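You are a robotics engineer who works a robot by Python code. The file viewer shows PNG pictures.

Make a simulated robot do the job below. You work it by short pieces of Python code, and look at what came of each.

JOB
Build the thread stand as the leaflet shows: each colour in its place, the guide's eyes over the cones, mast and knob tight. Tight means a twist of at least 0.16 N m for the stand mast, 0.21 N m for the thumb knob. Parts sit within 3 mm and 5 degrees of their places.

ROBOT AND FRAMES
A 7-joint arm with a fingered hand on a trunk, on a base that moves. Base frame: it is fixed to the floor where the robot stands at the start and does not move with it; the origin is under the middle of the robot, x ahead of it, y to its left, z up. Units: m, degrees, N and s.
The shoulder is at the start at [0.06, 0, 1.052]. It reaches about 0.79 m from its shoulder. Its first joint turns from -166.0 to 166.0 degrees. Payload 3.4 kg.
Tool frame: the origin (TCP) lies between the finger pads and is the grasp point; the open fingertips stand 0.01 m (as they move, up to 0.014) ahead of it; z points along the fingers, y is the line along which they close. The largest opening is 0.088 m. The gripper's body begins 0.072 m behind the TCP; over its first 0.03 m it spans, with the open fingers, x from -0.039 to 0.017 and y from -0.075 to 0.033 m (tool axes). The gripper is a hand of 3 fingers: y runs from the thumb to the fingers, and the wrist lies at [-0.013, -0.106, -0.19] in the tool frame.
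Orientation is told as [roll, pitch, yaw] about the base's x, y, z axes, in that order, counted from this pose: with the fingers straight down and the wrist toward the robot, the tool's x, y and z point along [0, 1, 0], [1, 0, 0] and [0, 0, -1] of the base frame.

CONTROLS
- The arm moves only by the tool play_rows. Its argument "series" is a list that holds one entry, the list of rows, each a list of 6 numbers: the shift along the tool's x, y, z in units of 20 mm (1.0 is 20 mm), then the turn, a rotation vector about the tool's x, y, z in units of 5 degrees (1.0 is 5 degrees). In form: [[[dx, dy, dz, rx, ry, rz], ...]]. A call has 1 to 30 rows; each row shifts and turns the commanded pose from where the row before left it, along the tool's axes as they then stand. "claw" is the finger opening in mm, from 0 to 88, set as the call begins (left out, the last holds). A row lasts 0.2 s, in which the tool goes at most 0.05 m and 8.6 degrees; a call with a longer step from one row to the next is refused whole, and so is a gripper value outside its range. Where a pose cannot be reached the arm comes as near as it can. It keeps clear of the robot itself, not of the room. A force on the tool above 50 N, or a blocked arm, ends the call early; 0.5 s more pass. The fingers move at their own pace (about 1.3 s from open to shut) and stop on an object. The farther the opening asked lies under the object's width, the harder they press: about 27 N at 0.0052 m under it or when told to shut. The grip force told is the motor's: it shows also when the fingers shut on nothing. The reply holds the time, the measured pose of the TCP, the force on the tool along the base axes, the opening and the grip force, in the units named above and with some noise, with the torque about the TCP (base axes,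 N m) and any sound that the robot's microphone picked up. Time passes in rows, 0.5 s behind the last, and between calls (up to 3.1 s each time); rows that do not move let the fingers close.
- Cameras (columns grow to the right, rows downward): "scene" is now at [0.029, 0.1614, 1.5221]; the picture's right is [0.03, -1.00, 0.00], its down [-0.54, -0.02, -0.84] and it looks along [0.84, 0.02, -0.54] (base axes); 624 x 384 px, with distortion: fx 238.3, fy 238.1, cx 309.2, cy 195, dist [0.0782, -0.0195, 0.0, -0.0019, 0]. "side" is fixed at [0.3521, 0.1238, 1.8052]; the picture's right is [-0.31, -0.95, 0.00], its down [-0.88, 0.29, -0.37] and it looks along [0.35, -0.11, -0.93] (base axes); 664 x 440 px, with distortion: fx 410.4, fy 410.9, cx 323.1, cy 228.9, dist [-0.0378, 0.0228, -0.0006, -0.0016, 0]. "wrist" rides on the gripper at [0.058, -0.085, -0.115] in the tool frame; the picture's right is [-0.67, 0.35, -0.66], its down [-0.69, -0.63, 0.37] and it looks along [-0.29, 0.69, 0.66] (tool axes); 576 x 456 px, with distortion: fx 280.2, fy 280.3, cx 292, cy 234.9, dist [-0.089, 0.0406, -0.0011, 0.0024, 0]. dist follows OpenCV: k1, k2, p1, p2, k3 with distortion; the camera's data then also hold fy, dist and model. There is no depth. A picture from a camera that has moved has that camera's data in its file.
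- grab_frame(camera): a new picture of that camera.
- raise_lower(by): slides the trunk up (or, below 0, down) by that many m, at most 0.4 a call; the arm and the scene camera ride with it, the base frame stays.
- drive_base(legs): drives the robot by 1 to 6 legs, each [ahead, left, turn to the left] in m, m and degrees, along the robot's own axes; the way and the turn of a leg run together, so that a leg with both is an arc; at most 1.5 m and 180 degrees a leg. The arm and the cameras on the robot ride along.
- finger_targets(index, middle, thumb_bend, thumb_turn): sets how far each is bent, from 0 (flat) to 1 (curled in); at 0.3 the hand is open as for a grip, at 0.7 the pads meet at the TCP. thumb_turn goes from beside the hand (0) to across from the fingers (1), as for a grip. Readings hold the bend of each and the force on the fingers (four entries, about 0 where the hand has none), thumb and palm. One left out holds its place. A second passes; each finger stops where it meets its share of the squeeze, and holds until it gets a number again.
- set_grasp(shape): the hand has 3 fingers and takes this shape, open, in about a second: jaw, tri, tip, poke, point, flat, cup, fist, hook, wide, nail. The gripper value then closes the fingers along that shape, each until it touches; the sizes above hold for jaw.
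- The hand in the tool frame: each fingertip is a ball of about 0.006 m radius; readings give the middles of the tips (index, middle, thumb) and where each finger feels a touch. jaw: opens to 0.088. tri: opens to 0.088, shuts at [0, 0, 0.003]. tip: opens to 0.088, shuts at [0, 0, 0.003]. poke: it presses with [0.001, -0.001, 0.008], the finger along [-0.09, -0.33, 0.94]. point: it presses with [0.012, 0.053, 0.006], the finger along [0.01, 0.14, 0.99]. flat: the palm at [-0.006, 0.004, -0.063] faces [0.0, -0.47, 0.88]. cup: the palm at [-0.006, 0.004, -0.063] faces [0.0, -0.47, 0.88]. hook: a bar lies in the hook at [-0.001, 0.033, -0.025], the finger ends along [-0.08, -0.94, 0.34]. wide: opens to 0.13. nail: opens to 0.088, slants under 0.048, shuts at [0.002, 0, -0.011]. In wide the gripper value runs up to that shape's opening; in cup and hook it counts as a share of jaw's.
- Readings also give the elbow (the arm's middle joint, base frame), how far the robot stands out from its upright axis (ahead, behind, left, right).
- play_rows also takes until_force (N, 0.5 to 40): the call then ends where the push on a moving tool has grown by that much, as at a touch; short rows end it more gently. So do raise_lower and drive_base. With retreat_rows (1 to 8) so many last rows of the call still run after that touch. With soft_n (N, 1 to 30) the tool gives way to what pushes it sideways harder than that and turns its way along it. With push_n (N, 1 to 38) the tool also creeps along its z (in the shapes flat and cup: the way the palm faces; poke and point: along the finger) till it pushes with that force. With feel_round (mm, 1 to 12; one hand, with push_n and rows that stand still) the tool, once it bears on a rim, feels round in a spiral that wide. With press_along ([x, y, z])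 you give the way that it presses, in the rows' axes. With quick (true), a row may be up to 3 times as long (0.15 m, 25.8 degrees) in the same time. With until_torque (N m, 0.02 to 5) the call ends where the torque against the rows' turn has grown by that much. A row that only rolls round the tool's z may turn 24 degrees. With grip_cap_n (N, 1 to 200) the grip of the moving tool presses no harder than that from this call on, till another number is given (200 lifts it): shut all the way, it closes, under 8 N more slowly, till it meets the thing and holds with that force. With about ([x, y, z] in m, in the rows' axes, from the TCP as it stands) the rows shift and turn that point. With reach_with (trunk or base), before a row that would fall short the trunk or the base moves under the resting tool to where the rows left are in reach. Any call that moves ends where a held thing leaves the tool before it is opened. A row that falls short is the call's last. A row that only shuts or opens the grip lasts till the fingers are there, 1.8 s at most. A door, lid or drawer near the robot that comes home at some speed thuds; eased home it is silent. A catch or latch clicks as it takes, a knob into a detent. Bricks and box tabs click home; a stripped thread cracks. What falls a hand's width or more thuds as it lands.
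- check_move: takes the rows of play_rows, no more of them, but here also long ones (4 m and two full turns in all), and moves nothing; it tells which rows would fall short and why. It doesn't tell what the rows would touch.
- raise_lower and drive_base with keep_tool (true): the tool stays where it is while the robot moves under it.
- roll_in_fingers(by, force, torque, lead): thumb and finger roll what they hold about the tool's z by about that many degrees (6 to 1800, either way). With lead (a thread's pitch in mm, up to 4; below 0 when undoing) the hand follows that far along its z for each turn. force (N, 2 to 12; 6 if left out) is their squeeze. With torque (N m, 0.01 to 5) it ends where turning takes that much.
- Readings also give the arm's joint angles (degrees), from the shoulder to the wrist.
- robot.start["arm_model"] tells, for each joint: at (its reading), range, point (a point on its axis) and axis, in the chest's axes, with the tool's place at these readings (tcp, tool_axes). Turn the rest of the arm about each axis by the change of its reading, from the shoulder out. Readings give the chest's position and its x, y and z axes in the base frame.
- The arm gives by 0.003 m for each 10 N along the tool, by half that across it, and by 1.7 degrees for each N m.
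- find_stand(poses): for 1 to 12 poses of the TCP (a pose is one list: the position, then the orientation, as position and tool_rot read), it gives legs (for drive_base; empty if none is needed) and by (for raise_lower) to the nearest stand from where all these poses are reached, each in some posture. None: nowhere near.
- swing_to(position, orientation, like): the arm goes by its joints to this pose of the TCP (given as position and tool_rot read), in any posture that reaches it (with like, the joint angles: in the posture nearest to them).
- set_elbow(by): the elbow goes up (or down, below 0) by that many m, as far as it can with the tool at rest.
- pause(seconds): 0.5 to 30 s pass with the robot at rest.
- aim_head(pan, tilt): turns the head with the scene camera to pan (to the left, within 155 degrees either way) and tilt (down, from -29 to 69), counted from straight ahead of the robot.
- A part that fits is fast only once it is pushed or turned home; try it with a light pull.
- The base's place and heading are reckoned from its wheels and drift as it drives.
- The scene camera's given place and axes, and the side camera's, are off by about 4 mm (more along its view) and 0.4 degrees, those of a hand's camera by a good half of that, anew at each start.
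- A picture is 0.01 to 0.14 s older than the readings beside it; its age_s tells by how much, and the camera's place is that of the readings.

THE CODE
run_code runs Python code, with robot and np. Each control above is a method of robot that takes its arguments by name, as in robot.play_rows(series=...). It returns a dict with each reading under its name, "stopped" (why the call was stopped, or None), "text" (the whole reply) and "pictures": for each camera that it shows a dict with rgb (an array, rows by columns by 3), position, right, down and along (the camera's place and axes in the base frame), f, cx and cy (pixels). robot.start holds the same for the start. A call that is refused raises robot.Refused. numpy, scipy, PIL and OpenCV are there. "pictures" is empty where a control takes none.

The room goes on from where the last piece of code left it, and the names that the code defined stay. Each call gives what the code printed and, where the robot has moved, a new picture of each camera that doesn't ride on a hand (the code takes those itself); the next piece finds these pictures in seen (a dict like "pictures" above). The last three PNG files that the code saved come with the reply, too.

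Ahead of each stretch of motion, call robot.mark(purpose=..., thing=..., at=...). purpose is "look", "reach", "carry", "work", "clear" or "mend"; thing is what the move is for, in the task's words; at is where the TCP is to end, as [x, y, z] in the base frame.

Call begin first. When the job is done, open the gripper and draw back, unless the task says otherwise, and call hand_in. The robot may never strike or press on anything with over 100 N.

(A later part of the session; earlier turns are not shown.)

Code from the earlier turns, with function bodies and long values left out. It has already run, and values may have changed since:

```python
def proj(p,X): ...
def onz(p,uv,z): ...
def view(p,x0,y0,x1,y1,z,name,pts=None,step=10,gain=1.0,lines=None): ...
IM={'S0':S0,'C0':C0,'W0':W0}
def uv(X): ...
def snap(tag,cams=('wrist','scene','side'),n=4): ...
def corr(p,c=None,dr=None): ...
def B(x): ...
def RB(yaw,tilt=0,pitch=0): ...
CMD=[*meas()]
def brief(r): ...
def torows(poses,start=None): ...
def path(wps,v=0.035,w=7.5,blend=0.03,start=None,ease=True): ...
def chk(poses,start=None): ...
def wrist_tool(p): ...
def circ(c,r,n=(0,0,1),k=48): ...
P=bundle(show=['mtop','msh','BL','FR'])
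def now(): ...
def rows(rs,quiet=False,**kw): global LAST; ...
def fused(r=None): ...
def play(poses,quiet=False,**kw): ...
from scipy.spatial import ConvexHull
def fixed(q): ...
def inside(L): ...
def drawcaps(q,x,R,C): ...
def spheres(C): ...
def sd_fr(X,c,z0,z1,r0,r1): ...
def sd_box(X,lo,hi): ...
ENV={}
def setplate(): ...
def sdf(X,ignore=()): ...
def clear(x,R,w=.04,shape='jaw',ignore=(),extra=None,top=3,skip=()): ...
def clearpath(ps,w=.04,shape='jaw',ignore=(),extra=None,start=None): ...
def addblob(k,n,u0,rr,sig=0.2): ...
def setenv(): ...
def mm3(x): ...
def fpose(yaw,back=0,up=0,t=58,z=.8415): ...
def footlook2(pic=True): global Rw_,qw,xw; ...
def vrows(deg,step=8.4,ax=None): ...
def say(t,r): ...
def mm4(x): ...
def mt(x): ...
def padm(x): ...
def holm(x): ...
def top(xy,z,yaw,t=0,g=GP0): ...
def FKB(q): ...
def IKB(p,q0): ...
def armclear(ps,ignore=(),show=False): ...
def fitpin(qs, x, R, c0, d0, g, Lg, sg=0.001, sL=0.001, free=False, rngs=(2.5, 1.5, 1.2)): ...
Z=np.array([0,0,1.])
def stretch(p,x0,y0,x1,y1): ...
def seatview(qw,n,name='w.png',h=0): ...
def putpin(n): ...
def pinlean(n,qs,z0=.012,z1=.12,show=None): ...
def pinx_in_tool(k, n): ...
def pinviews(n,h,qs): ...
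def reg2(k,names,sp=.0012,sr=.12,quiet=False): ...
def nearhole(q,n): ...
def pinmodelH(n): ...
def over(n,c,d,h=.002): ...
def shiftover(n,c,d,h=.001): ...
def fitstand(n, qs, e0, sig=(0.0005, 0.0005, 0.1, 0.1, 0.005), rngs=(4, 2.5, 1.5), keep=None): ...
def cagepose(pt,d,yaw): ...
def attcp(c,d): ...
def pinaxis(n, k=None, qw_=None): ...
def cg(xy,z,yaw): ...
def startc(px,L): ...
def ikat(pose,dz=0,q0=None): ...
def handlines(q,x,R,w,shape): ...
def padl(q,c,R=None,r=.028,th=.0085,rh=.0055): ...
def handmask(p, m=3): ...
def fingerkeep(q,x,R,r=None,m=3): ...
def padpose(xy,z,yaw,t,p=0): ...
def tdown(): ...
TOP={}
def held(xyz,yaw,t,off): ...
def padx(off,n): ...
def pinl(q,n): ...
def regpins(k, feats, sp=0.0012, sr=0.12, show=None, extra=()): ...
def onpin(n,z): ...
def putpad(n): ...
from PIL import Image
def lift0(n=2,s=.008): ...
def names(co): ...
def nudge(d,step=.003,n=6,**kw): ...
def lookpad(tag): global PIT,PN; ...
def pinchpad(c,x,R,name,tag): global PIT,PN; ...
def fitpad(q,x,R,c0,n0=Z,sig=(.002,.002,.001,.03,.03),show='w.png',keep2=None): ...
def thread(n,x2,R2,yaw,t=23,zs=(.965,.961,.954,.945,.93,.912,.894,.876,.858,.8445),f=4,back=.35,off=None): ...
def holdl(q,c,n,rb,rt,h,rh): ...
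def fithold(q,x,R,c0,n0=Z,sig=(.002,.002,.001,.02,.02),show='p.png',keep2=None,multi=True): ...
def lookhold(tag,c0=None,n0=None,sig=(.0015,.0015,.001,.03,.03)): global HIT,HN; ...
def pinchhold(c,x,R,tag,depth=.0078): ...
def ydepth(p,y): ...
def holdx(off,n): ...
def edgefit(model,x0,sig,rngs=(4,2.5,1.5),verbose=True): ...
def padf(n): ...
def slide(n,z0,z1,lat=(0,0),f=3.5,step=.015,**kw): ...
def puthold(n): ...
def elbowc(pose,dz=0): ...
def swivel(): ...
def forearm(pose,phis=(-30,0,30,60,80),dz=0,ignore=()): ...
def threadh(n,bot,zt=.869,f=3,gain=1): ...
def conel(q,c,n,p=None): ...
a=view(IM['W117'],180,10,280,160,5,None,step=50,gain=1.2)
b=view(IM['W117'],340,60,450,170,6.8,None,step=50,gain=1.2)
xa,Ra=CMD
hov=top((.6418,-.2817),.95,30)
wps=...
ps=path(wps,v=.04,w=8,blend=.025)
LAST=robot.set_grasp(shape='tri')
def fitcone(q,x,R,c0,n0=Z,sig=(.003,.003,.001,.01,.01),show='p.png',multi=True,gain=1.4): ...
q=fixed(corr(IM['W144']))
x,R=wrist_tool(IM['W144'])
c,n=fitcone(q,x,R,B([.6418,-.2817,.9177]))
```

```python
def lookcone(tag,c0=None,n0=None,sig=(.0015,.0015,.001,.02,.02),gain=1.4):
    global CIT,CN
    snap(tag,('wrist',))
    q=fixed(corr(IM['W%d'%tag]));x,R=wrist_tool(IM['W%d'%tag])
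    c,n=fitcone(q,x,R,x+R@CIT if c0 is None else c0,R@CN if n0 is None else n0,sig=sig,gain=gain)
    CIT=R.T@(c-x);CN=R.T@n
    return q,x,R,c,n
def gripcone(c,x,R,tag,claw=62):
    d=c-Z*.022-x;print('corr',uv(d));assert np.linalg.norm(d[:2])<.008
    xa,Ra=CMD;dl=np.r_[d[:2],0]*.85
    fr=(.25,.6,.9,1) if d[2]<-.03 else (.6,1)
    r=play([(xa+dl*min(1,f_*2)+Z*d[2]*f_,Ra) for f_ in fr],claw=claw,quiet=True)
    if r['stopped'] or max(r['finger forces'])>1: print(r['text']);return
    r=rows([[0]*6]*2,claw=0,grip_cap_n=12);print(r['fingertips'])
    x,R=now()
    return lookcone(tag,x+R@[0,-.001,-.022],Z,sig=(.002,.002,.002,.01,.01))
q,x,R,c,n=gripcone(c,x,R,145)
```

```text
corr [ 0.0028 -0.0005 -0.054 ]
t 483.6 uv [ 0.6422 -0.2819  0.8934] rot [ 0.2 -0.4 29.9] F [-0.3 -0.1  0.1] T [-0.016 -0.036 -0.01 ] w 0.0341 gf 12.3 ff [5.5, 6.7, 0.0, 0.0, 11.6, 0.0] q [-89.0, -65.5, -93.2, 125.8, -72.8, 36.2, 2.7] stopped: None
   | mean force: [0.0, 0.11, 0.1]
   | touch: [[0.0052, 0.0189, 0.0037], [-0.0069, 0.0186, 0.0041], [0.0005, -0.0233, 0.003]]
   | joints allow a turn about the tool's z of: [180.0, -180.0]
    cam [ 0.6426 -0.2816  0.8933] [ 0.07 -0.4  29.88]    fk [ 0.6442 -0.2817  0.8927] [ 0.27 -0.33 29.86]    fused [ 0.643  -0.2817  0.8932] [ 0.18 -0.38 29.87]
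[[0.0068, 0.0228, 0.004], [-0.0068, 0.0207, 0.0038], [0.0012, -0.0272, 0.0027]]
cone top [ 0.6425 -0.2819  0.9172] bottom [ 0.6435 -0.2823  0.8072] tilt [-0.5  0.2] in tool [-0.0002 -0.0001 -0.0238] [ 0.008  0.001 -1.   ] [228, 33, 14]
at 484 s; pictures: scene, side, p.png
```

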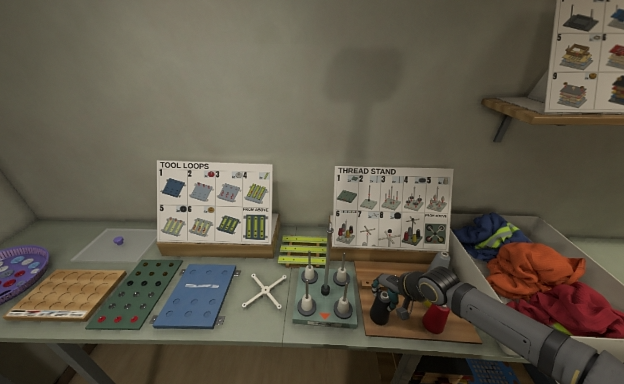

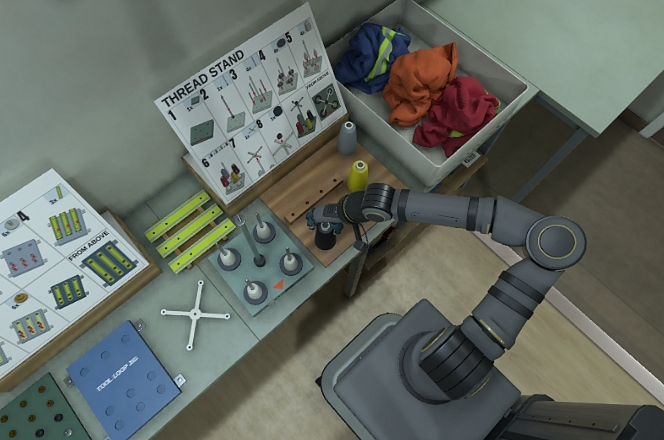

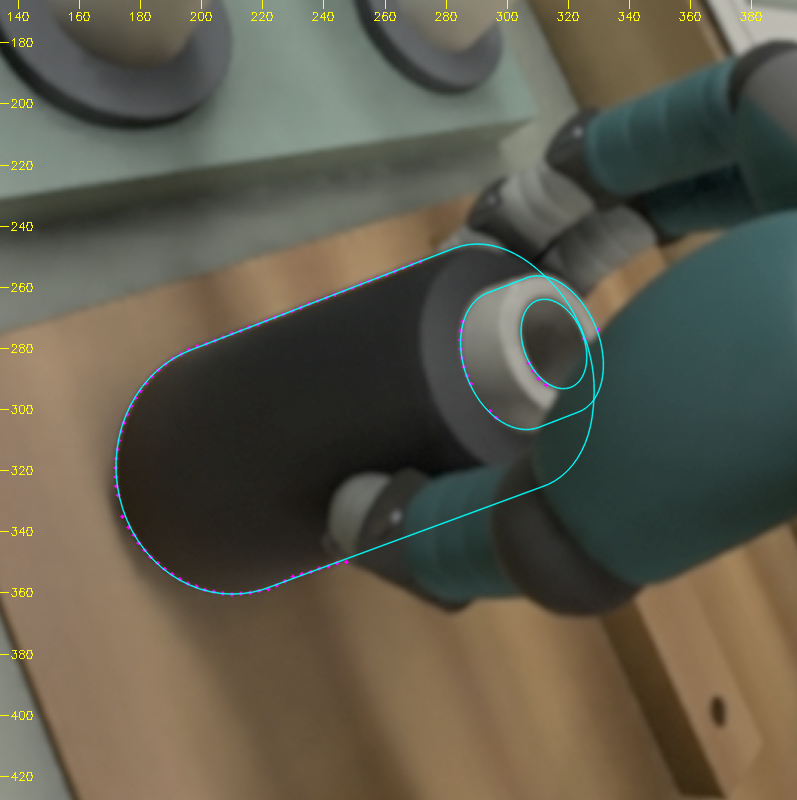

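```python
def conex(off,n):
    a1=np.cross(n,[0,1,0]);a1/=np.linalg.norm(a1);a2=np.cross(n,a1)
    return [(off-n*.028,off-n*.055,.0225,'cone'),(off-n*.06,off-n*.082,.0275,'cone')]+[(off-n*.105+.0245*(np.cos(a)*a1+np.sin(a)*a2),off-n*.105+.0245*(np.cos(a+.5)*a1+np.sin(a+.5)*a2),.005,'cone') for a in np.arange(13)*.5]
ENV.pop('black',None)
t=uv(TOP['BR']);l=lift0(1,.01);YB=32
wps=[held([.648,-.28,1.0],30,0,CIT),held([.69,-.255,1.085],31,0,CIT),held([t[0]-.008,t[1]-.012,1.087],YB,0,CIT),held([t[0],t[1],1.072],YB,0,CIT)]
ps=l+path(wps,start=l[-1],v=.033,blend=.02)
clearpath(ps,.04,'jaw',extra=conex(CIT,CN))
dn=[held(uv(onpin('BR',z)),YB,0,CIT) for z in (1.072,1.04,1.01,.98,.945)]
clearpath(dn,.062,'jaw',start=dn[0]);chk(ps+dn[1:])
```

```text
clearance [(1.1, 'knob', 'cone', 1), (4.8, 'tray', 'cone', 0), (8.8, 'table', 'cone', 0), (9.5, 'pinBR', 'cone', 10), (35.5, 'plate', 'cone', 0)]
clearance [(20.5, 'pinBR', 'thumb', 4), (43.3, 'holdBR', 'tip', 4), (49.1, 'collar', 'palm', 2), (53.1, 'mast', 'palm', 1), (65.4, 'pinFR', 'thumb', 4)]
15 every row is in reach
fingertips at the last pose, as now bent (base frame): [[0.77, 0.173, 0.916], [0.78, 0.164, 0.916], [0.747, 0.128, 0.917]]
at 484 s; pictures: scene, side
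```

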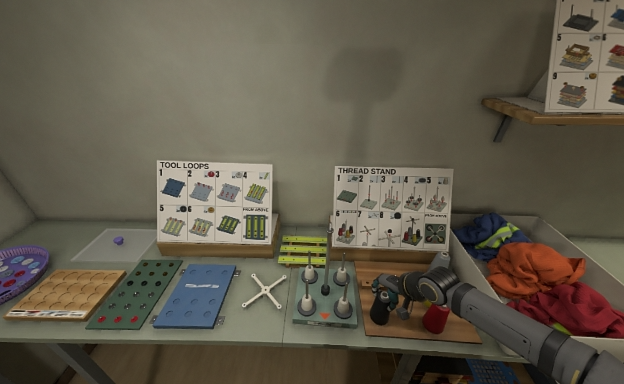

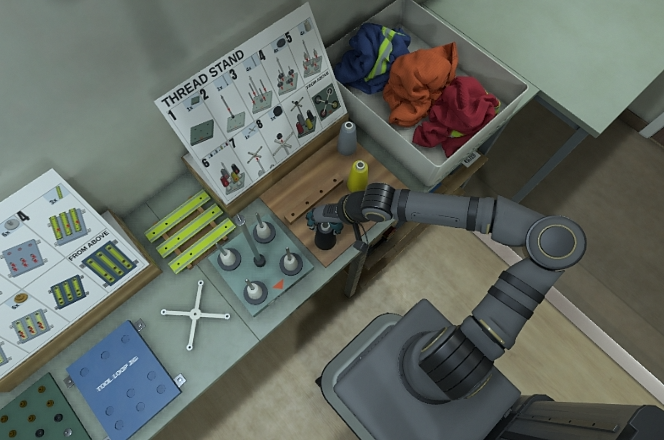

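```python
def knobl(q,c,n,rk=.0145,hk=.018,ch_=.002):
    X=np.vstack([proj(q,circ(c-n*a,r_,n,72)) for a,r_ in ((0,rk-ch_),(ch_,rk),(hk-ch_*.5,rk),(hk,rk-ch_*.5))]);H_=X[ConvexHull(X).vertices]
    return [np.vstack([H_,H_[:1]]),proj(q,circ(c,rk-ch_,n))]
obs=[('W115',(141,296)),('W131',(413,408)),('W139',(33,351))]
Q=[fixed(corr(IM[k])) for k,_ in obs]
c0=np.mean([onz(q_,u_,.825) for q_,(k,u_) in zip(Q,obs)],0);print([uv(onz(q_,u_,.825)) for q_,(k,u_) in zip(Q,obs)])
def model(e):
    M=[]
    for i,q_ in enumerate(Q):
        c=c0+[e[0],e[1],e[2]]+np.r_[e[5+2*i:7+2*i],0]
        M+=[(q_,l_,None,w_) for l_,w_ in zip(knobl(q_,c,Z,.0145+e[3],c[2]-.8075,.002+e[4]),(1,.5))]
    return M
e,E=edgefit(model,np.zeros(11),np.array([.003,.003,.003,.002,.001]+[.001]*6),rngs=(6,4,2,1.2))
KN=c0+e[:3];print(uv(KN),.0145+e[3],.002+e[4])
outs=[]
for i,q_ in enumerate(Q):
    uc=proj(q_,KN-Z*.008)[0];outs.append(view(q_,uc[0]-55,uc[1]-55,uc[0]+55,uc[1]+55,4.5,None,lines=[m[1] for m in model(e)[2*i:2*i+2]],gain=1.8,step=20)[:490,:490])
Image.fromarray(np.hstack(outs)).save('w.png')
```

```text
[array([ 0.7085, -0.3004,  0.825 ]), array([ 0.7143, -0.2957,  0.825 ]), array([ 0.7081, -0.3003,  0.825 ])]
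edgefit [-0.0008 -0.0023  0.0012  0.      0.0008 -0.0001 -0.0002  0.0005  0.0008 -0.0005 -0.0009] [(231, 0.25), (133, 0.2), (177, 0.24), (111, 0.25), (205, 0.15), (141, 0.14)]
[ 0.7087 -0.3006  0.8262] 0.01454240655186907 0.0027946883989433584
at 484 s; pictures: w.png
```

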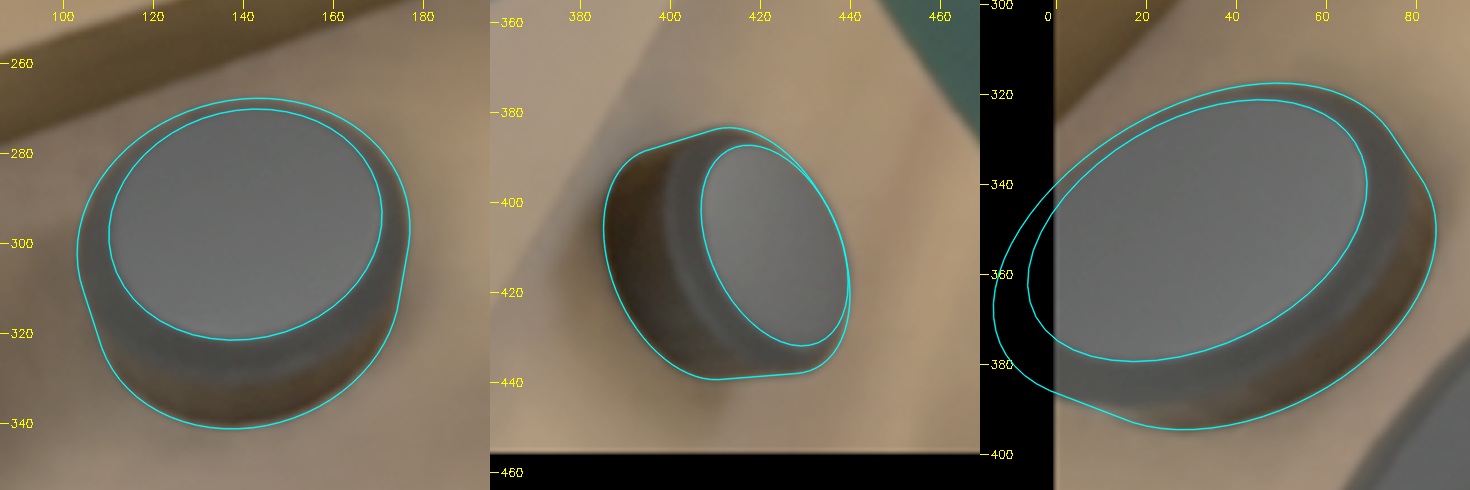

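```python
ENV['knob']=('fr',uv(KN),.807,.8265,.0146,.0146)
robot.mark(purpose='carry',thing='black thread cone to the back-right pin',at=[float(v) for v in dn[-1][0]])
r=play(ps)
q,x,R,c,n=lookcone(146)
print('pin',uv(TOP['BR']),LAST['fingertips'],swivel())
view(q,0,0,576,456,2,'w.png',step=20,gain=1.3,lines=sum([pinl(q,k) for k in ('BL','BR','FL','FR')],[]));
```

```text
t 486.4 uv [ 0.7596 -0.172   1.0464] rot [-0.1  0.3 31.6] F [-0.2  0.4 -1.8] T [ 0.009 -0.004  0.02 ] w 0.0341 gf 11.9 ff [5.2, 6.5, 0.0, 0.0, 11.5, 0.1] q [-125.7, -56.2, -87.8, 87.3, -58.6, 56.7, 3.9] stopped: None
   | touch: [[0.0044, 0.0188, 0.0043], [-0.0065, 0.0177, 0.0048], [-0.0001, -0.0233, 0.0027]]
   | joints allow a turn about the tool's z of: [100.0, -70.0]
    cam [ 0.7606 -0.1729  1.0461] [-0.08  0.2  31.71]    fk [ 0.7605 -0.1741  1.0453] [ 0.04  0.34 31.63]    fused [ 0.7602 -0.173   1.0459] [-0.05  0.28 31.64]
    aim [ 0.7579 -0.1758  1.0482]
cone top [ 0.7606 -0.1732  1.0698] bottom [ 0.7611 -0.175   0.9598] tilt [-0.3  1. ] in tool [-0.0002 -0.0003 -0.0237] [ 0.015  0.001 -1.   ] [232, 38, 14]
pin [ 0.7579 -0.1761  0.9525] [[0.0063, 0.0225, 0.0046], [-0.0071, 0.0211, 0.0024], [0.0012, -0.0272, 0.0027]] 64.28741852327006
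at 486 s; pictures: scene, side, p.png, w.png
```

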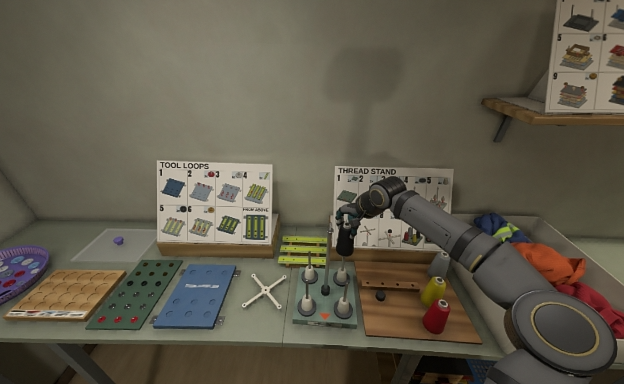

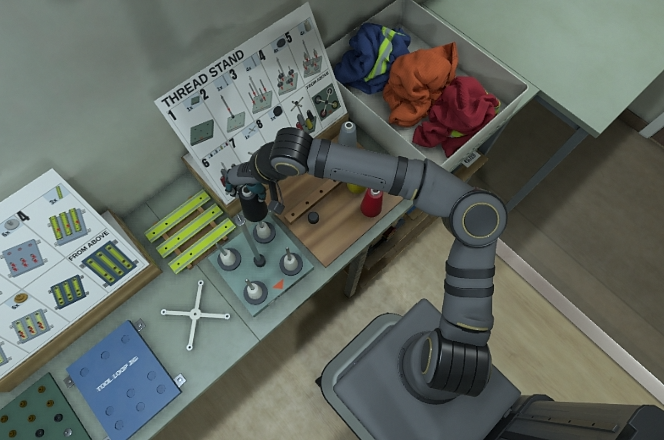

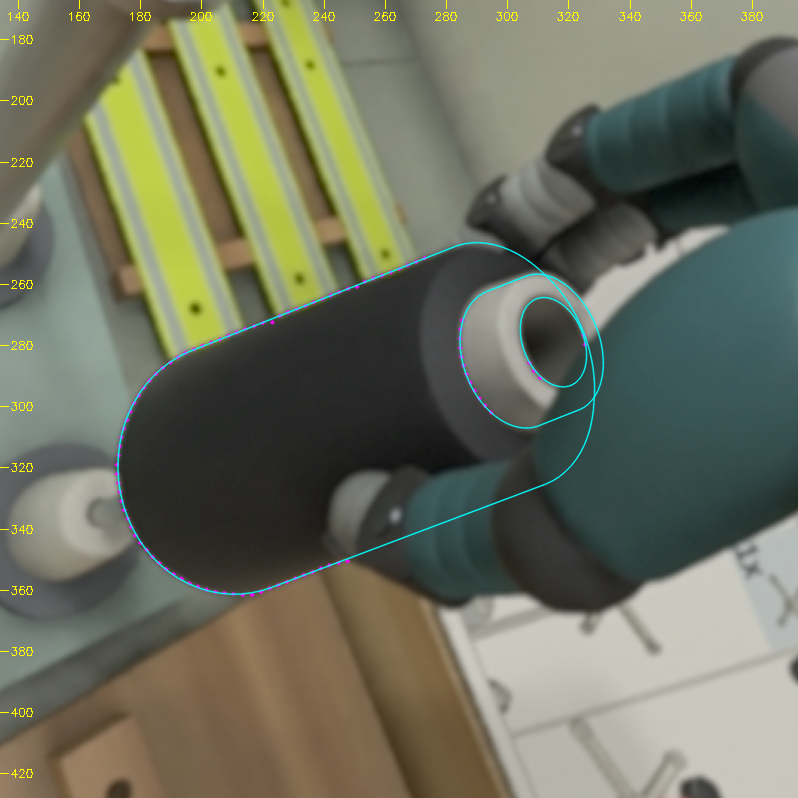

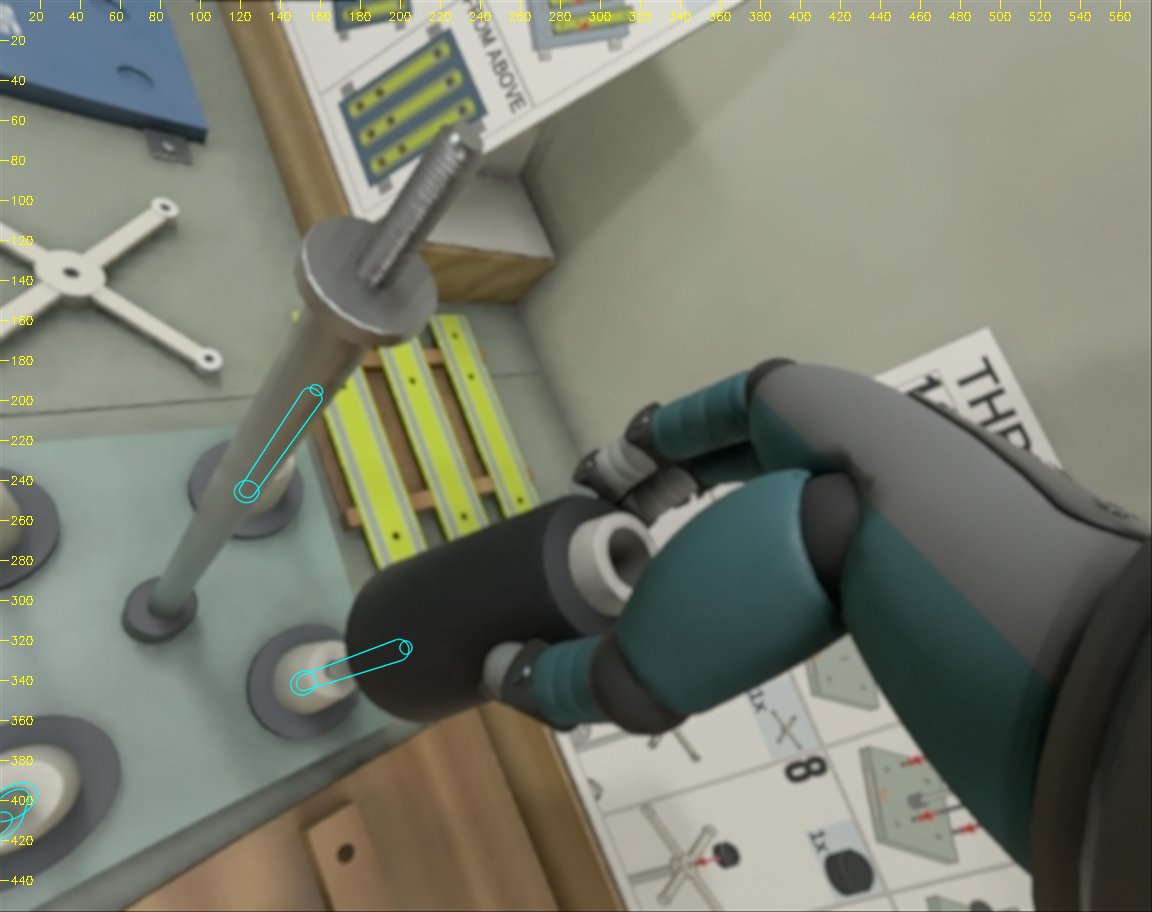

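```python
def threadc(n,ctop,cn,zt=.938,f=4,gain=.7):
    xa,Ra=CMD;mid=ctop-cn*.06;e=(onpin(n,.90)-mid)*gain;e[2]=0;h=ctop[2]-zt;print('corr',uv(e),'gap',ctop[2]-.11-.9525);assert np.linalg.norm(e)<.007
    ps=[(xa+e*min(1,(i+1)/2)-Z*h*f_,Ra) for i,f_ in enumerate((.04,.12,.25,.4,.55,.7,.82,.92,1))]
    return play(ps,until_force=f)
r=threadc('BR',c,n)
q,x,R,c,n=lookcone(147)
print('pin',uv(TOP['BR']))
view(q,0,0,576,456,2,'w.png',step=20,gain=1.3);
```

```text
corr [-0.0024 -0.0016  0.    ] gap 0.007265309913573992
t 492.5 uv [ 0.7557 -0.1777  0.9186] rot [-0.1 -0.  31.7] F [1.8 0.2 0. ] T [ 0.022 -0.098  0.03 ] w 0.0341 gf 11.8 ff [5.8, 7.1, 0.1, 0.1, 10.9, 0.1] q [-124.8, -62.2, -100.8, 99.4, -70.1, 39.5, 10.6] stopped: stopped in row 9: the force on the tool changed by as much as was asked; the commanded pose now lies on the row's line, as far along as the tool got
   | touch: [[0.0049, 0.0183, 0.0045], [-0.007, 0.018, 0.0041], [-0.0002, -0.0226, 0.0037]]
   | joints allow a turn about the tool's z of: [120.0, -90.0]
   | stopped in row 9: the force on the tool changed by as much as was asked; the commanded pose now lies on the row's line, as far along as the tool got
    cam [ 0.7563 -0.177   0.9196] [-0.12  0.02 31.77]    fk [ 0.7568 -0.1791  0.9191] [-0.01  0.01 31.54]    fused [ 0.7563 -0.1779  0.9191] [-0.08  0.01 31.67]
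    aim [ 0.7578 -0.1746  0.9142]
cone top [ 0.7572 -0.1781  0.9426] bottom [ 0.7534 -0.1777  0.8326] tilt [ 2.  -0.2] in tool [-0.0014  0.0002 -0.023 ] [-0.023  0.027 -0.999] [206, 40, 12]
pin [ 0.7579 -0.1761  0.9525]
at 492 s; pictures: scene, side, p.png, w.png
```

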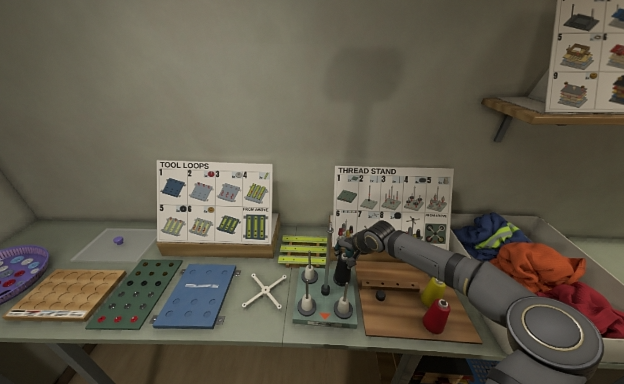

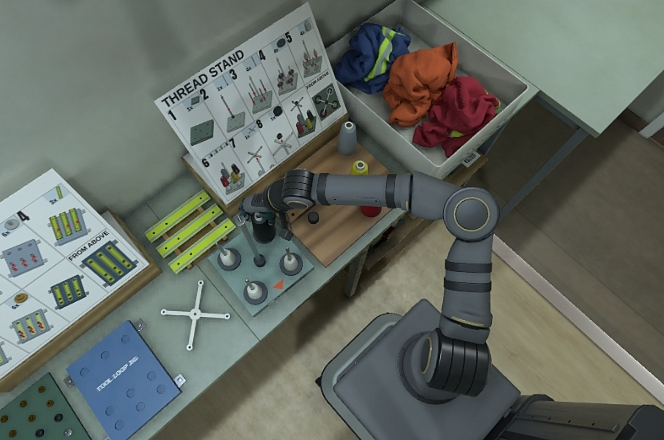

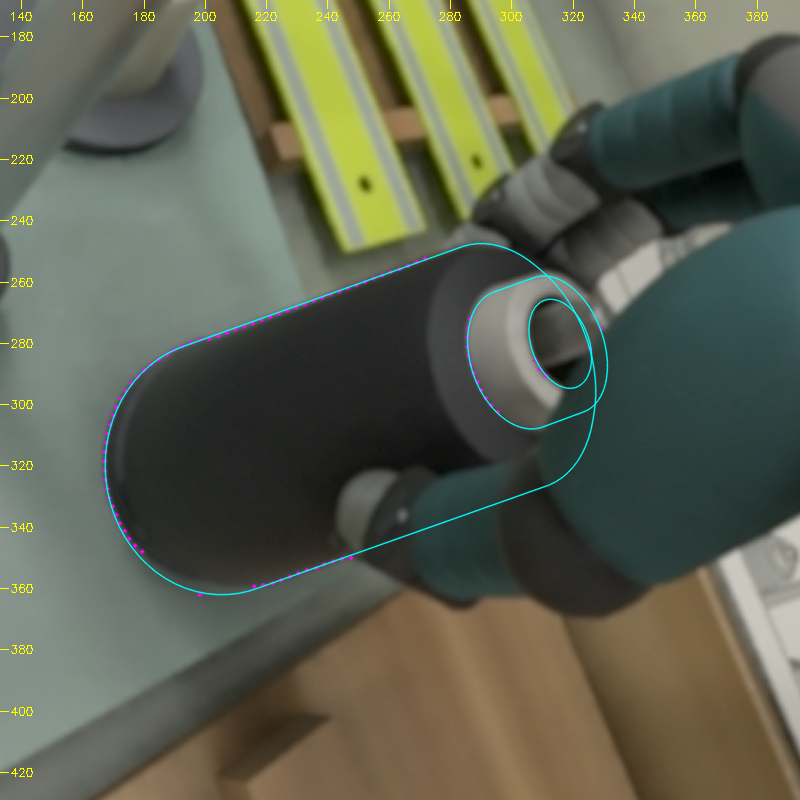

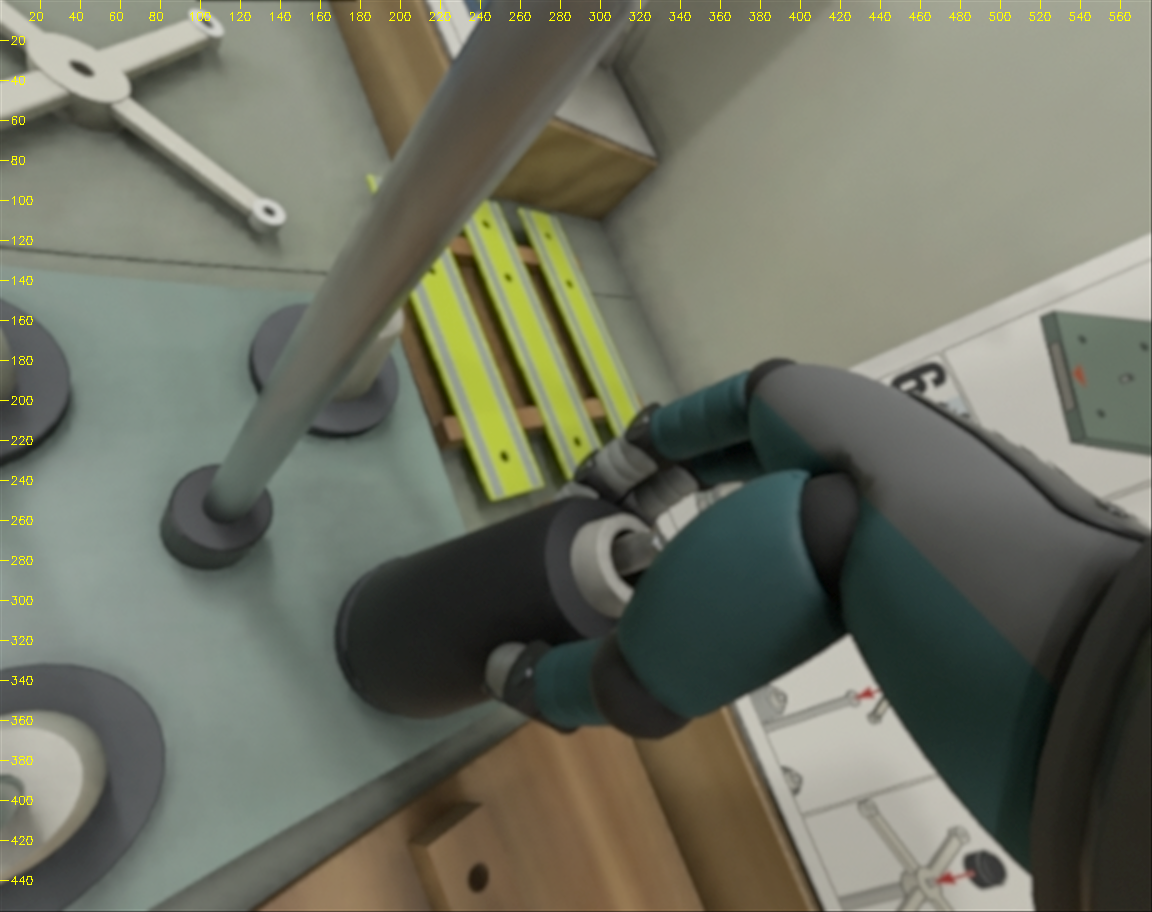

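```python
def putcone(n): ENV['cone'+n]=('fr',uv(P[n]),.834,.945,.0295,.0185)
putcone('BR')
xa,Ra=CMD
gy=(.8061,-.5185)
hov=top(gy,.925,-60)
wps=[(xa+B([0,0,.035]),Ra),(xa+B([.004,-.02,.062]),RB(30)),top((.785,-.38),.985,-20),top((.803,-.505),.965,-58),top(gy,.945,-60),hov]
ps=path(wps,v=.04,w=8,blend=.02)
clearpath(ps,.062,'jaw');chk(ps)
print(clear(*top(gy,.894,-60),.062,'jaw',ignore=('grey',)),forearm(hov))
```

```text
clearance [(9.2, 'coneBR', 'tip', 0), (10.1, 'grey', 'tip', 15), (19.6, 'bin', 'fing', 15), (23.3, 'pinBR', 'tip', 1), (36.4, 'leaflet', 'tip', 15)]
16 every row is in reach
fingertips at the last pose, as now bent (base frame): [[0.971, -0.147, 0.921], [0.962, -0.158, 0.922], [0.927, -0.124, 0.923]]
[(15.4, 'bin', 'fing'), (20.9, 'leaflet', 'tip'), (21.0, 'stand', 'tip')] d0.530 -30:150yellow/j47 0:150yellow/j49 30:150yellow/j57 60:149yellow/j67 80:141red/j74
at 492 s; pictures: scene, side
```

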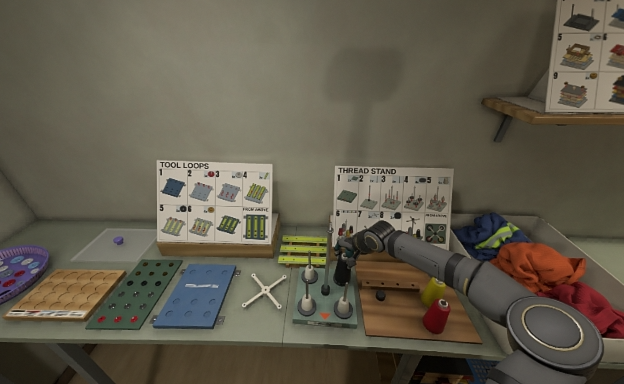

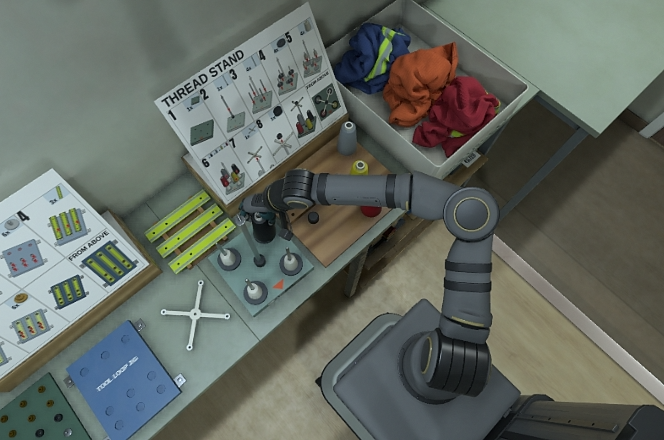

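```python
robot.mark(purpose='reach',thing='grey thread cone',at=[float(v) for v in top(gy,.894,-60)[0]])
r=rows([[0]*6]+torows(ps),claw=60)
print(r['fingertips'],swivel())
snap(148)
q=fixed(corr(IM['W148']));x,R=wrist_tool(IM['W148'])
c,n=fitcone(q,x,R,B([*gy,.9167]))
qs_=fixed(corr(IM['S148']))
view(qs_,200,190,330,320,6,'s.png',step=20,gain=1.3);
```

```text
t 497.3 uv [ 0.8096 -0.5191  0.9247] rot [ -0.2   0.  -59.7] F [ 0.3  0.1 -0.2] T [-0.009  0.004  0.02 ] w 0.0621 gf 0.0 ff [0.0, 0.0, 0.0, 0.1, 0.1, 0.1] q [-132.9, -62.8, -126.0, 57.9, -82.6, 61.5, 69.7] stopped: None
   | joints allow a turn about the tool's z of: [30.0, -80.0]
    cam [ 0.8096 -0.5195  0.9247] [ -0.28  -0.01 -59.53]    fk [ 0.8098 -0.5206  0.9244] [ -0.24  -0.03 -59.69]    fused [ 0.8097 -0.5198  0.9246] [ -0.24  -0.01 -59.64]
[[0.0072, 0.0365, 0.0049], [-0.0068, 0.0365, 0.004], [-0.0003, -0.0364, 0.0032]] 47.419625111946154
cone top [ 0.8063 -0.5179  0.9174] bottom [ 0.8061 -0.5192  0.8074] tilt [0.1 0.7] in tool [-0.0021 -0.0031  0.0073] [ 0.002 -0.009 -1.   ] [224, 116, 74]
at 497 s; pictures: scene, side, p.png, s.png
```

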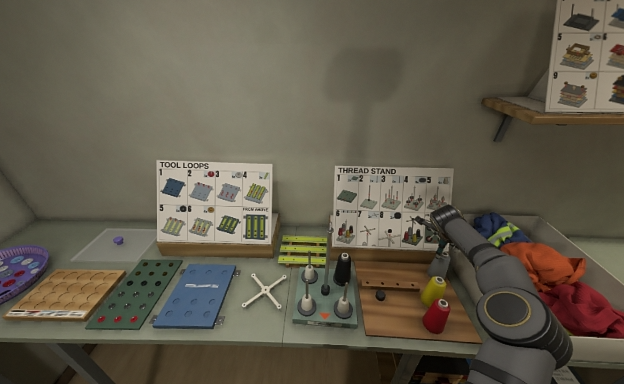

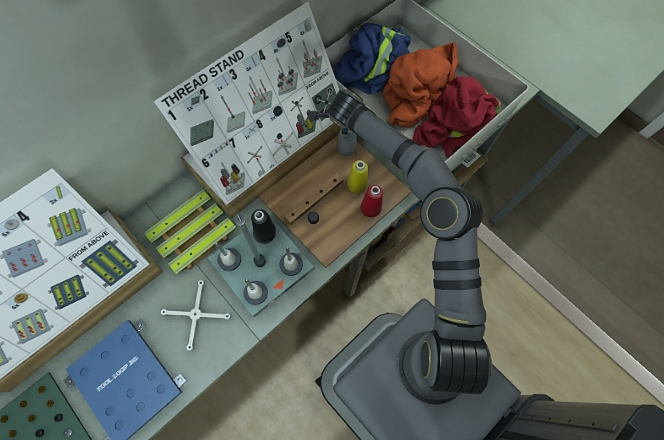

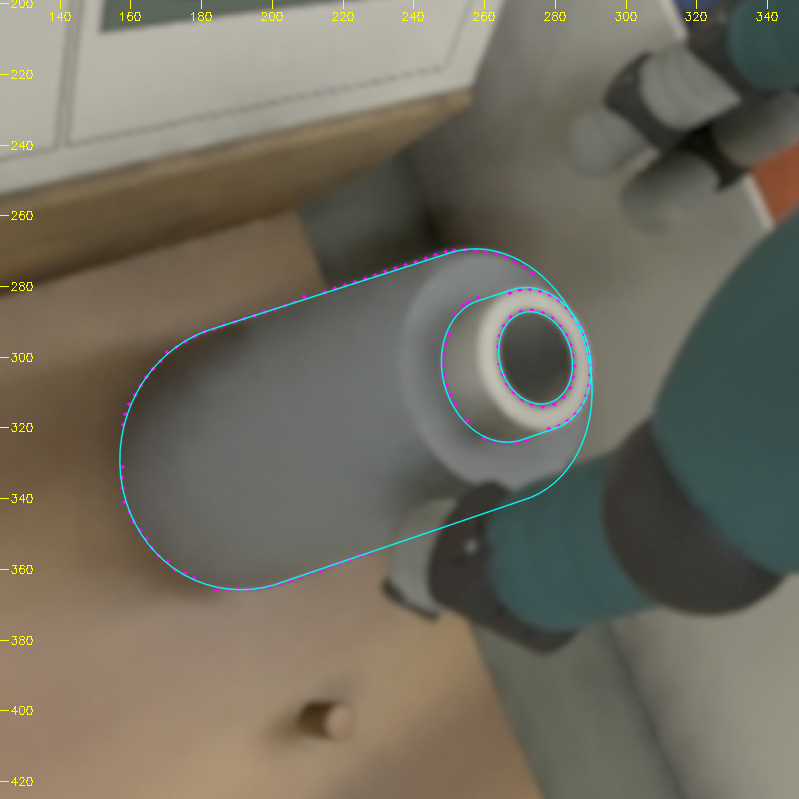

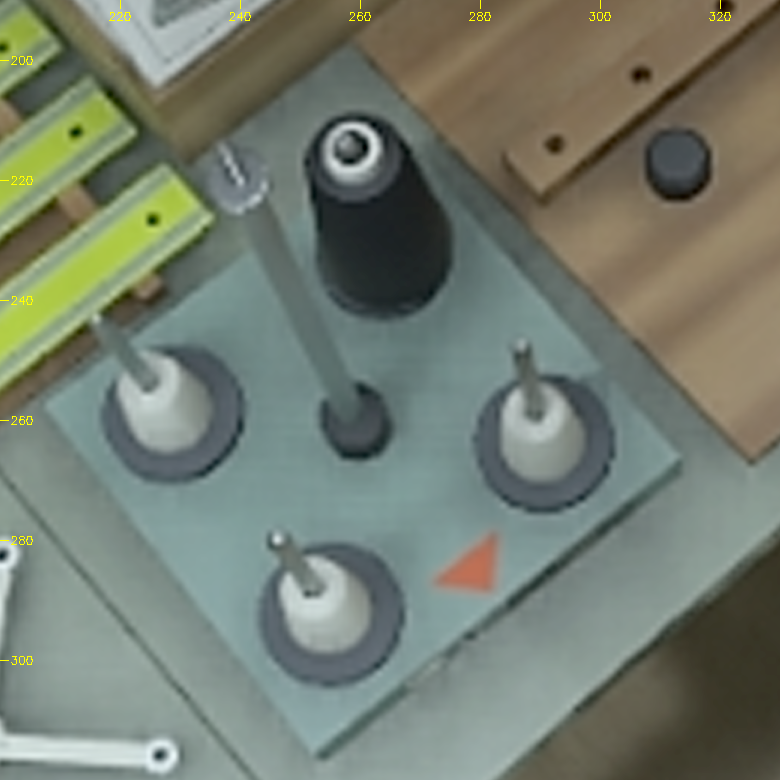

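```python
q,x,R,c,n=gripcone(c,x,R,149,claw=60)
ENV.pop('grey',None)
t=uv(TOP['BL']);l=lift0(1,.01);YB=-52
wps=[held([.80,-.513,1.0],-59,0,CIT),held([.795,-.42,1.08],-57,0,CIT),held([.788,-.24,1.092],-54,0,CIT),held([.785,-.115,1.092],YB,0,CIT),held([t[0]+.006,t[1]-.006,1.086],YB,0,CIT),held([t[0],t[1],1.072],YB,0,CIT)]
ps=l+path(wps,start=l[-1],v=.038,blend=.025)
clearpath(ps,.04,'jaw',extra=conex(CIT,CN))
dn=[held(uv(onpin('BL',z)),YB,0,CIT) for z in (1.072,1.04,1.01,.98,.943)]
clearpath(dn,.062,'jaw',start=dn[0]);chk(ps+dn[1:])
for p_ in ps[-8:]+dn[1:]: print(uv(p_[0]),forearm(p_))
```

```text
corr [-0.0034  0.0016 -0.0293]
t 500.0 uv [ 0.8061 -0.5167  0.8962] rot [ -0.2   0.  -59.6] F [-0.1 -0.3 -0.5] T [-0.002  0.045  0.   ] w 0.037 gf 8.3 ff [3.2, 3.5, 0.0, 0.0, 6.4, 0.0] q [-132.2, -64.1, -127.5, 61.3, -84.8, 58.9, 73.6] stopped: None
   | mean force: [-0.25, -0.16, 0.15]
   | touch: [[0.0066, 0.0193, 0.0025], [-0.0064, 0.0177, 0.0026], [0.0009, -0.0227, 0.0029]]
   | joints allow a turn about the tool's z of: [30.0, -80.0]
    cam [ 0.8061 -0.518   0.8953] [ -0.3    0.   -59.54]    fk [ 0.8059 -0.5187  0.8954] [ -0.28   0.04 -59.72]    fused [ 0.806  -0.5178  0.8956] [ -0.26   0.01 -59.62]
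[[0.0072, 0.0221, 0.0031], [-0.0073, 0.0221, 0.003], [0.0002, -0.0274, 0.0021]]
cone top [ 0.8062 -0.5179  0.9176] bottom [ 0.8057 -0.5193  0.8076] tilt [0.3 0.8] in tool [ 0.     -0.     -0.0223] [ 0.006 -0.009 -1.   ] [200, 42, 15]
clearance [(5.6, 'tray', 'cone', 0), (6.8, 'leaflet', 'cone', 0), (9.5, 'pinBL', 'cone', 16), (9.6, 'table', 'cone', 0), (18.5, 'bin', 'fing', 0)]
clearance [(21.3, 'pinBL', 'thumb', 4), (36.0, 'collar', 'palm', 1), (40.0, 'mast', 'palm', 1), (43.4, 'coneBR', 'fing', 4), (43.4, 'holdBL', 'tip', 4)]
21 would fall short: row 14, 15, 16 (row 14: joint 1 at its end (1 is at the shoulder); short by 0.012 m and 0.0 degrees; another posture of the arm reaches the last pose; with reach_with the robot looks for a place from which the rows are in reach)
fingertips at the last pose, as now bent (base frame): [[0.743, 0.246, 0.919], [0.736, 0.234, 0.919], [0.696, 0.264, 0.92]]
[ 0.7901 -0.2939  1.0662] d0.508 -30:107mast/j66 0:110mast/j69 30:110mast/j79 60:110mast/j91 80:110mast/j100
[ 0.7886 -0.2562  1.0686] d0.510 -30:94mast/j68 0:95mast/j72 30:95mast/j81 60:95mast/j94 80:94mast/j102
[ 0.7875 -0.2183  1.0697] d0.515 -30:86mast/j71 0:87mast/j75 30:87mast/j84 60:85mast/j96 80:81mast/j104
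[ 0.7866 -0.1805  1.0697] d0.522 -30:86mast/j74 0:86mast/j78 30:85mast/j87 60:80mast/j98 80:73mast/j105
[ 0.7857 -0.1426  1.0697] d0.531 -30:92mast/j78 0:91mast/j81 30:88mast/j89 60:79mast/j100 80:70mast/j106
[ 0.7794 -0.1062  1.068 ] d0.537 -30:104mast/j81 0:102mast/j84 30:96mast/j92 60:84mast/j101 80:73mast/j108
[ 0.7644 -0.0751  1.0594] d0.534 -30:118mast/j82 0:114mast/j85 30:106mast/j93 60:91mast/j103 80:79mast/j110
[ 0.7594 -0.069   1.0497] d0.530 -30:117mast/j80 0:113mast/j84 30:104mast/j93 60:89mast/j103 80:76mast/j110
[ 0.7594 -0.069   1.0177] d0.519 -30:98mast/j75 0:95mast/j80 30:86mast/j89 60:70mast/j100 80:58mast/j108
[ 0.7594 -0.069   0.9877] d0.511 -30:84mast/j71 0:80mast/j76 30:70mast/j86 60:54mast/j98 80:44mast/j106
[ 0.7594 -0.069   0.9577] d0.504 -30:75mast/j67 0:70mast/j72 30:59mast/j83 60:43mast/j96 80:35mast/j104
[ 0.7595 -0.0689  0.9207] d0.499 -30:70collar/j63 0:65collar/j68 30:52mast/j79 60:37collar/j93 80:29collar/j102
at 500 s; pictures: scene, side, p.png
```

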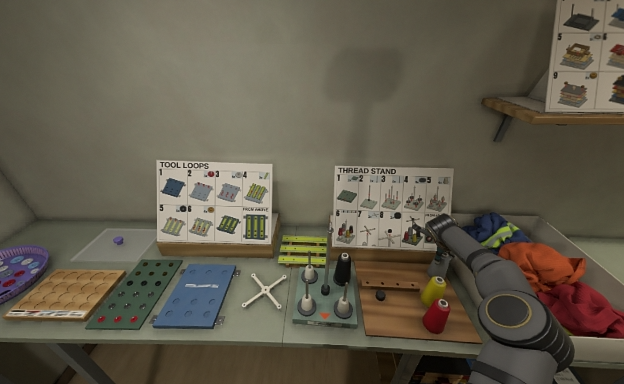

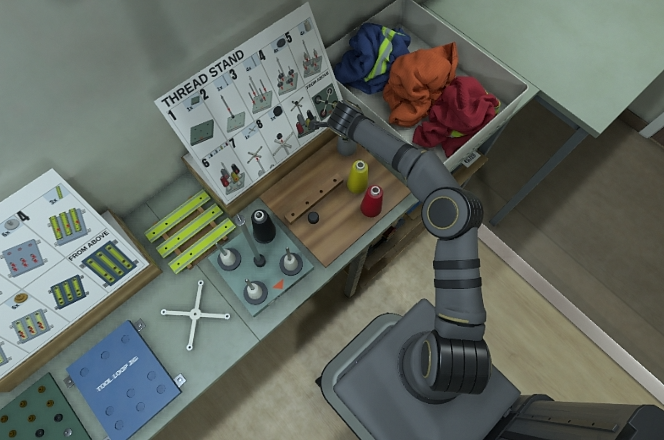

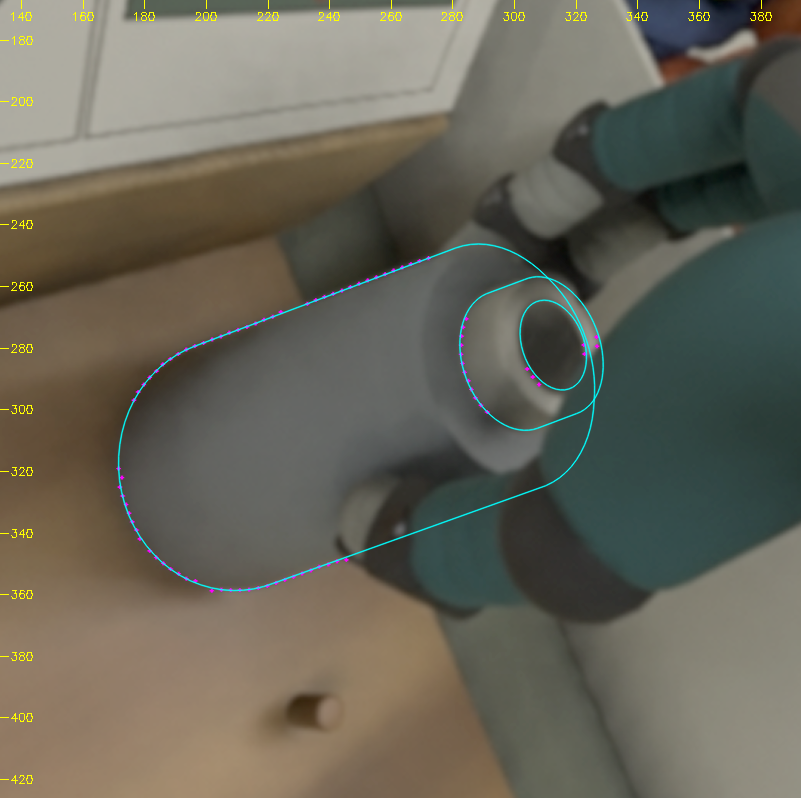

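```python
for um in (.635,.62,.60):
    wps=[held([.798,-.513,1.0],-59,0,CIT),held([.76,-.45,1.08],-57,0,CIT),held([um,-.24,1.092],-54,0,CIT),held([um,-.11,1.092],YB,0,CIT),held([.665,-.045,1.092],YB,0,CIT),held([.735,-.052,1.088],YB,0,CIT),held([t[0]-.004,t[1]+.003,1.083],YB,0,CIT),held([t[0],t[1],1.072],YB,0,CIT)]
    ps=l+path(wps,start=l[-1],v=.04,blend=.025)
    clearpath(ps,.04,'jaw',extra=conex(CIT,CN),ignore=('tray','table'));chk(ps+dn[1:])
```

```text
clearance [(6.8, 'leaflet', 'cone', 0), (8.8, 'collar', 'fing', 16), (9.5, 'pinBL', 'cone', 20), (12.8, 'mast', 'fing', 16), (18.5, 'bin', 'fing', 0)]
25 every row is in reach
fingertips at the last pose, as now bent (base frame): [[0.743, 0.246, 0.919], [0.736, 0.234, 0.919], [0.696, 0.264, 0.92]]
clearance [(6.4, 'leaflet', 'cone', 1), (9.5, 'pinBL', 'cone', 20), (14.6, 'collar', 'fing', 17), (18.5, 'bin', 'fing', 0), (18.6, 'mast', 'fing', 17)]
25 every row is in reach
fingertips at the last pose, as now bent (base frame): [[0.744, 0.246, 0.919], [0.736, 0.235, 0.919], [0.696, 0.264, 0.92]]
clearance [(6.8, 'leaflet', 'cone', 0), (9.5, 'pinBL', 'cone', 21), (15.8, 'collar', 'fing', 19), (18.5, 'bin', 'fing', 0), (18.6, 'stand', 'cone', 0)]
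26 every row is in reach
fingertips at the last pose, as now bent (base frame): [[0.743, 0.246, 0.919], [0.736, 0.234, 0.919], [0.696, 0.263, 0.92]]
at 500 s; pictures: scene, side
```

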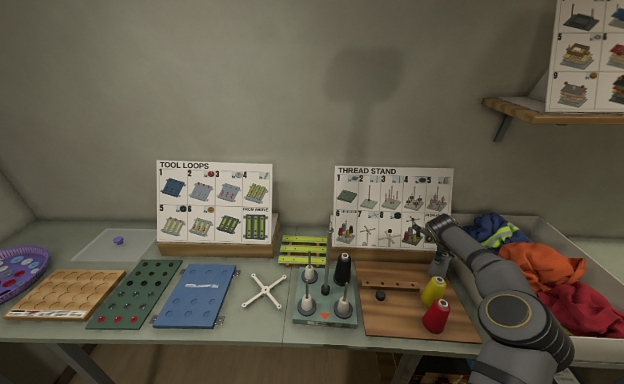

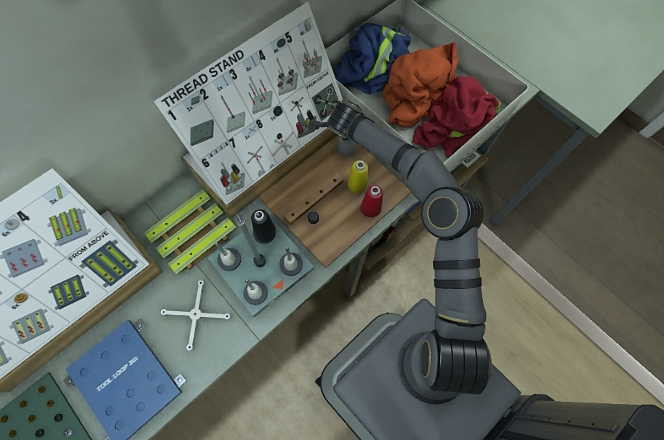

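```python
wps=[held([.798,-.513,1.0],-59,0,CIT),held([.76,-.45,1.08],-57,0,CIT),held([.62,-.24,1.092],-54,0,CIT),held([.615,-.10,1.092],YB,0,CIT),held([.655,-.03,1.092],YB,0,CIT),held([.73,-.032,1.088],YB,0,CIT),held([t[0]-.003,t[1]+.006,1.083],YB,0,CIT),held([t[0],t[1],1.072],YB,0,CIT)]
ps=l+path(wps,start=l[-1],v=.04,blend=.025)
clearpath(ps,.04,'jaw',extra=conex(CIT,CN),ignore=('tray','table'))
tx=robot.check_move(series=[torows(ps+dn[1:])])['text'];print(tx);assert 'every row is in reach' in tx
robot.mark(purpose='carry',thing='grey thread cone to the back-left pin',at=[float(v) for v in dn[-1][0]])
r=play(ps)
q,x,R,c,n=lookcone(150)
print('pin',uv(TOP['BL']),LAST['fingertips'],swivel())
view(q,0,0,576,456,2,'w.png',step=20,gain=1.3,lines=sum([pinl(q,k) for k in ('BL','BR')],[])+[proj(q,circ(P['BL']+[0,0,.0092],.0284))]);
```

```text
clearance [(6.3, 'leaflet', 'cone', 1), (9.5, 'pinBL', 'cone', 21), (18.5, 'bin', 'fing', 0), (18.6, 'stand', 'cone', 0), (27.0, 'peg', 'cone', 0)]
every row is in reach
fingertips at the last pose, as now bent (base frame): [[0.744, 0.246, 0.919], [0.736, 0.234, 0.919], [0.696, 0.263, 0.92]]
t 505.2 uv [ 0.7608 -0.0662  1.0517] rot [  0.    0.  -52.1] F [ 0.8  0.2 -1. ] T [ 0.017  0.014 -0.01 ] w 0.0342 gf 12.2 ff [6.0, 5.4, 0.1, 0.0, 10.6, 0.1] q [-53.9, 44.6, -47.5, 58.2, -3.7, 75.3, 72.5] stopped: None
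   | touch: [[0.0067, 0.0196, 0.0035], [-0.0055, 0.0181, 0.0028], [0.0006, -0.0226, 0.0024]]
   | joints allow a turn about the tool's z of: [20.0, -150.0]
    cam [ 0.761  -0.0667  1.0513] [ -0.06   0.11 -52.07]    fk [ 0.7622 -0.0676  1.0521] [ -0.01   0.14 -52.06]    fused [ 0.7613 -0.0668  1.0517] [ -0.02   0.08 -52.08]
    aim [ 0.7594 -0.069   1.0497]
cone top [ 0.7617 -0.0653  1.0733] bottom [ 0.7608 -0.0691  0.9634] tilt [0.5 2. ] in tool [ 0.0014 -0.0007 -0.022 ] [ 0.027 -0.024 -0.999] [210, 27, 22]
pin [ 0.7594 -0.069   0.9525] [[0.0065, 0.0218, 0.0035], [-0.0072, 0.0213, 0.0031], [-0.0004, -0.0259, 0.0029]] -33.586488343298164
at 505 s; pictures: scene, side, p.png, w.png
```

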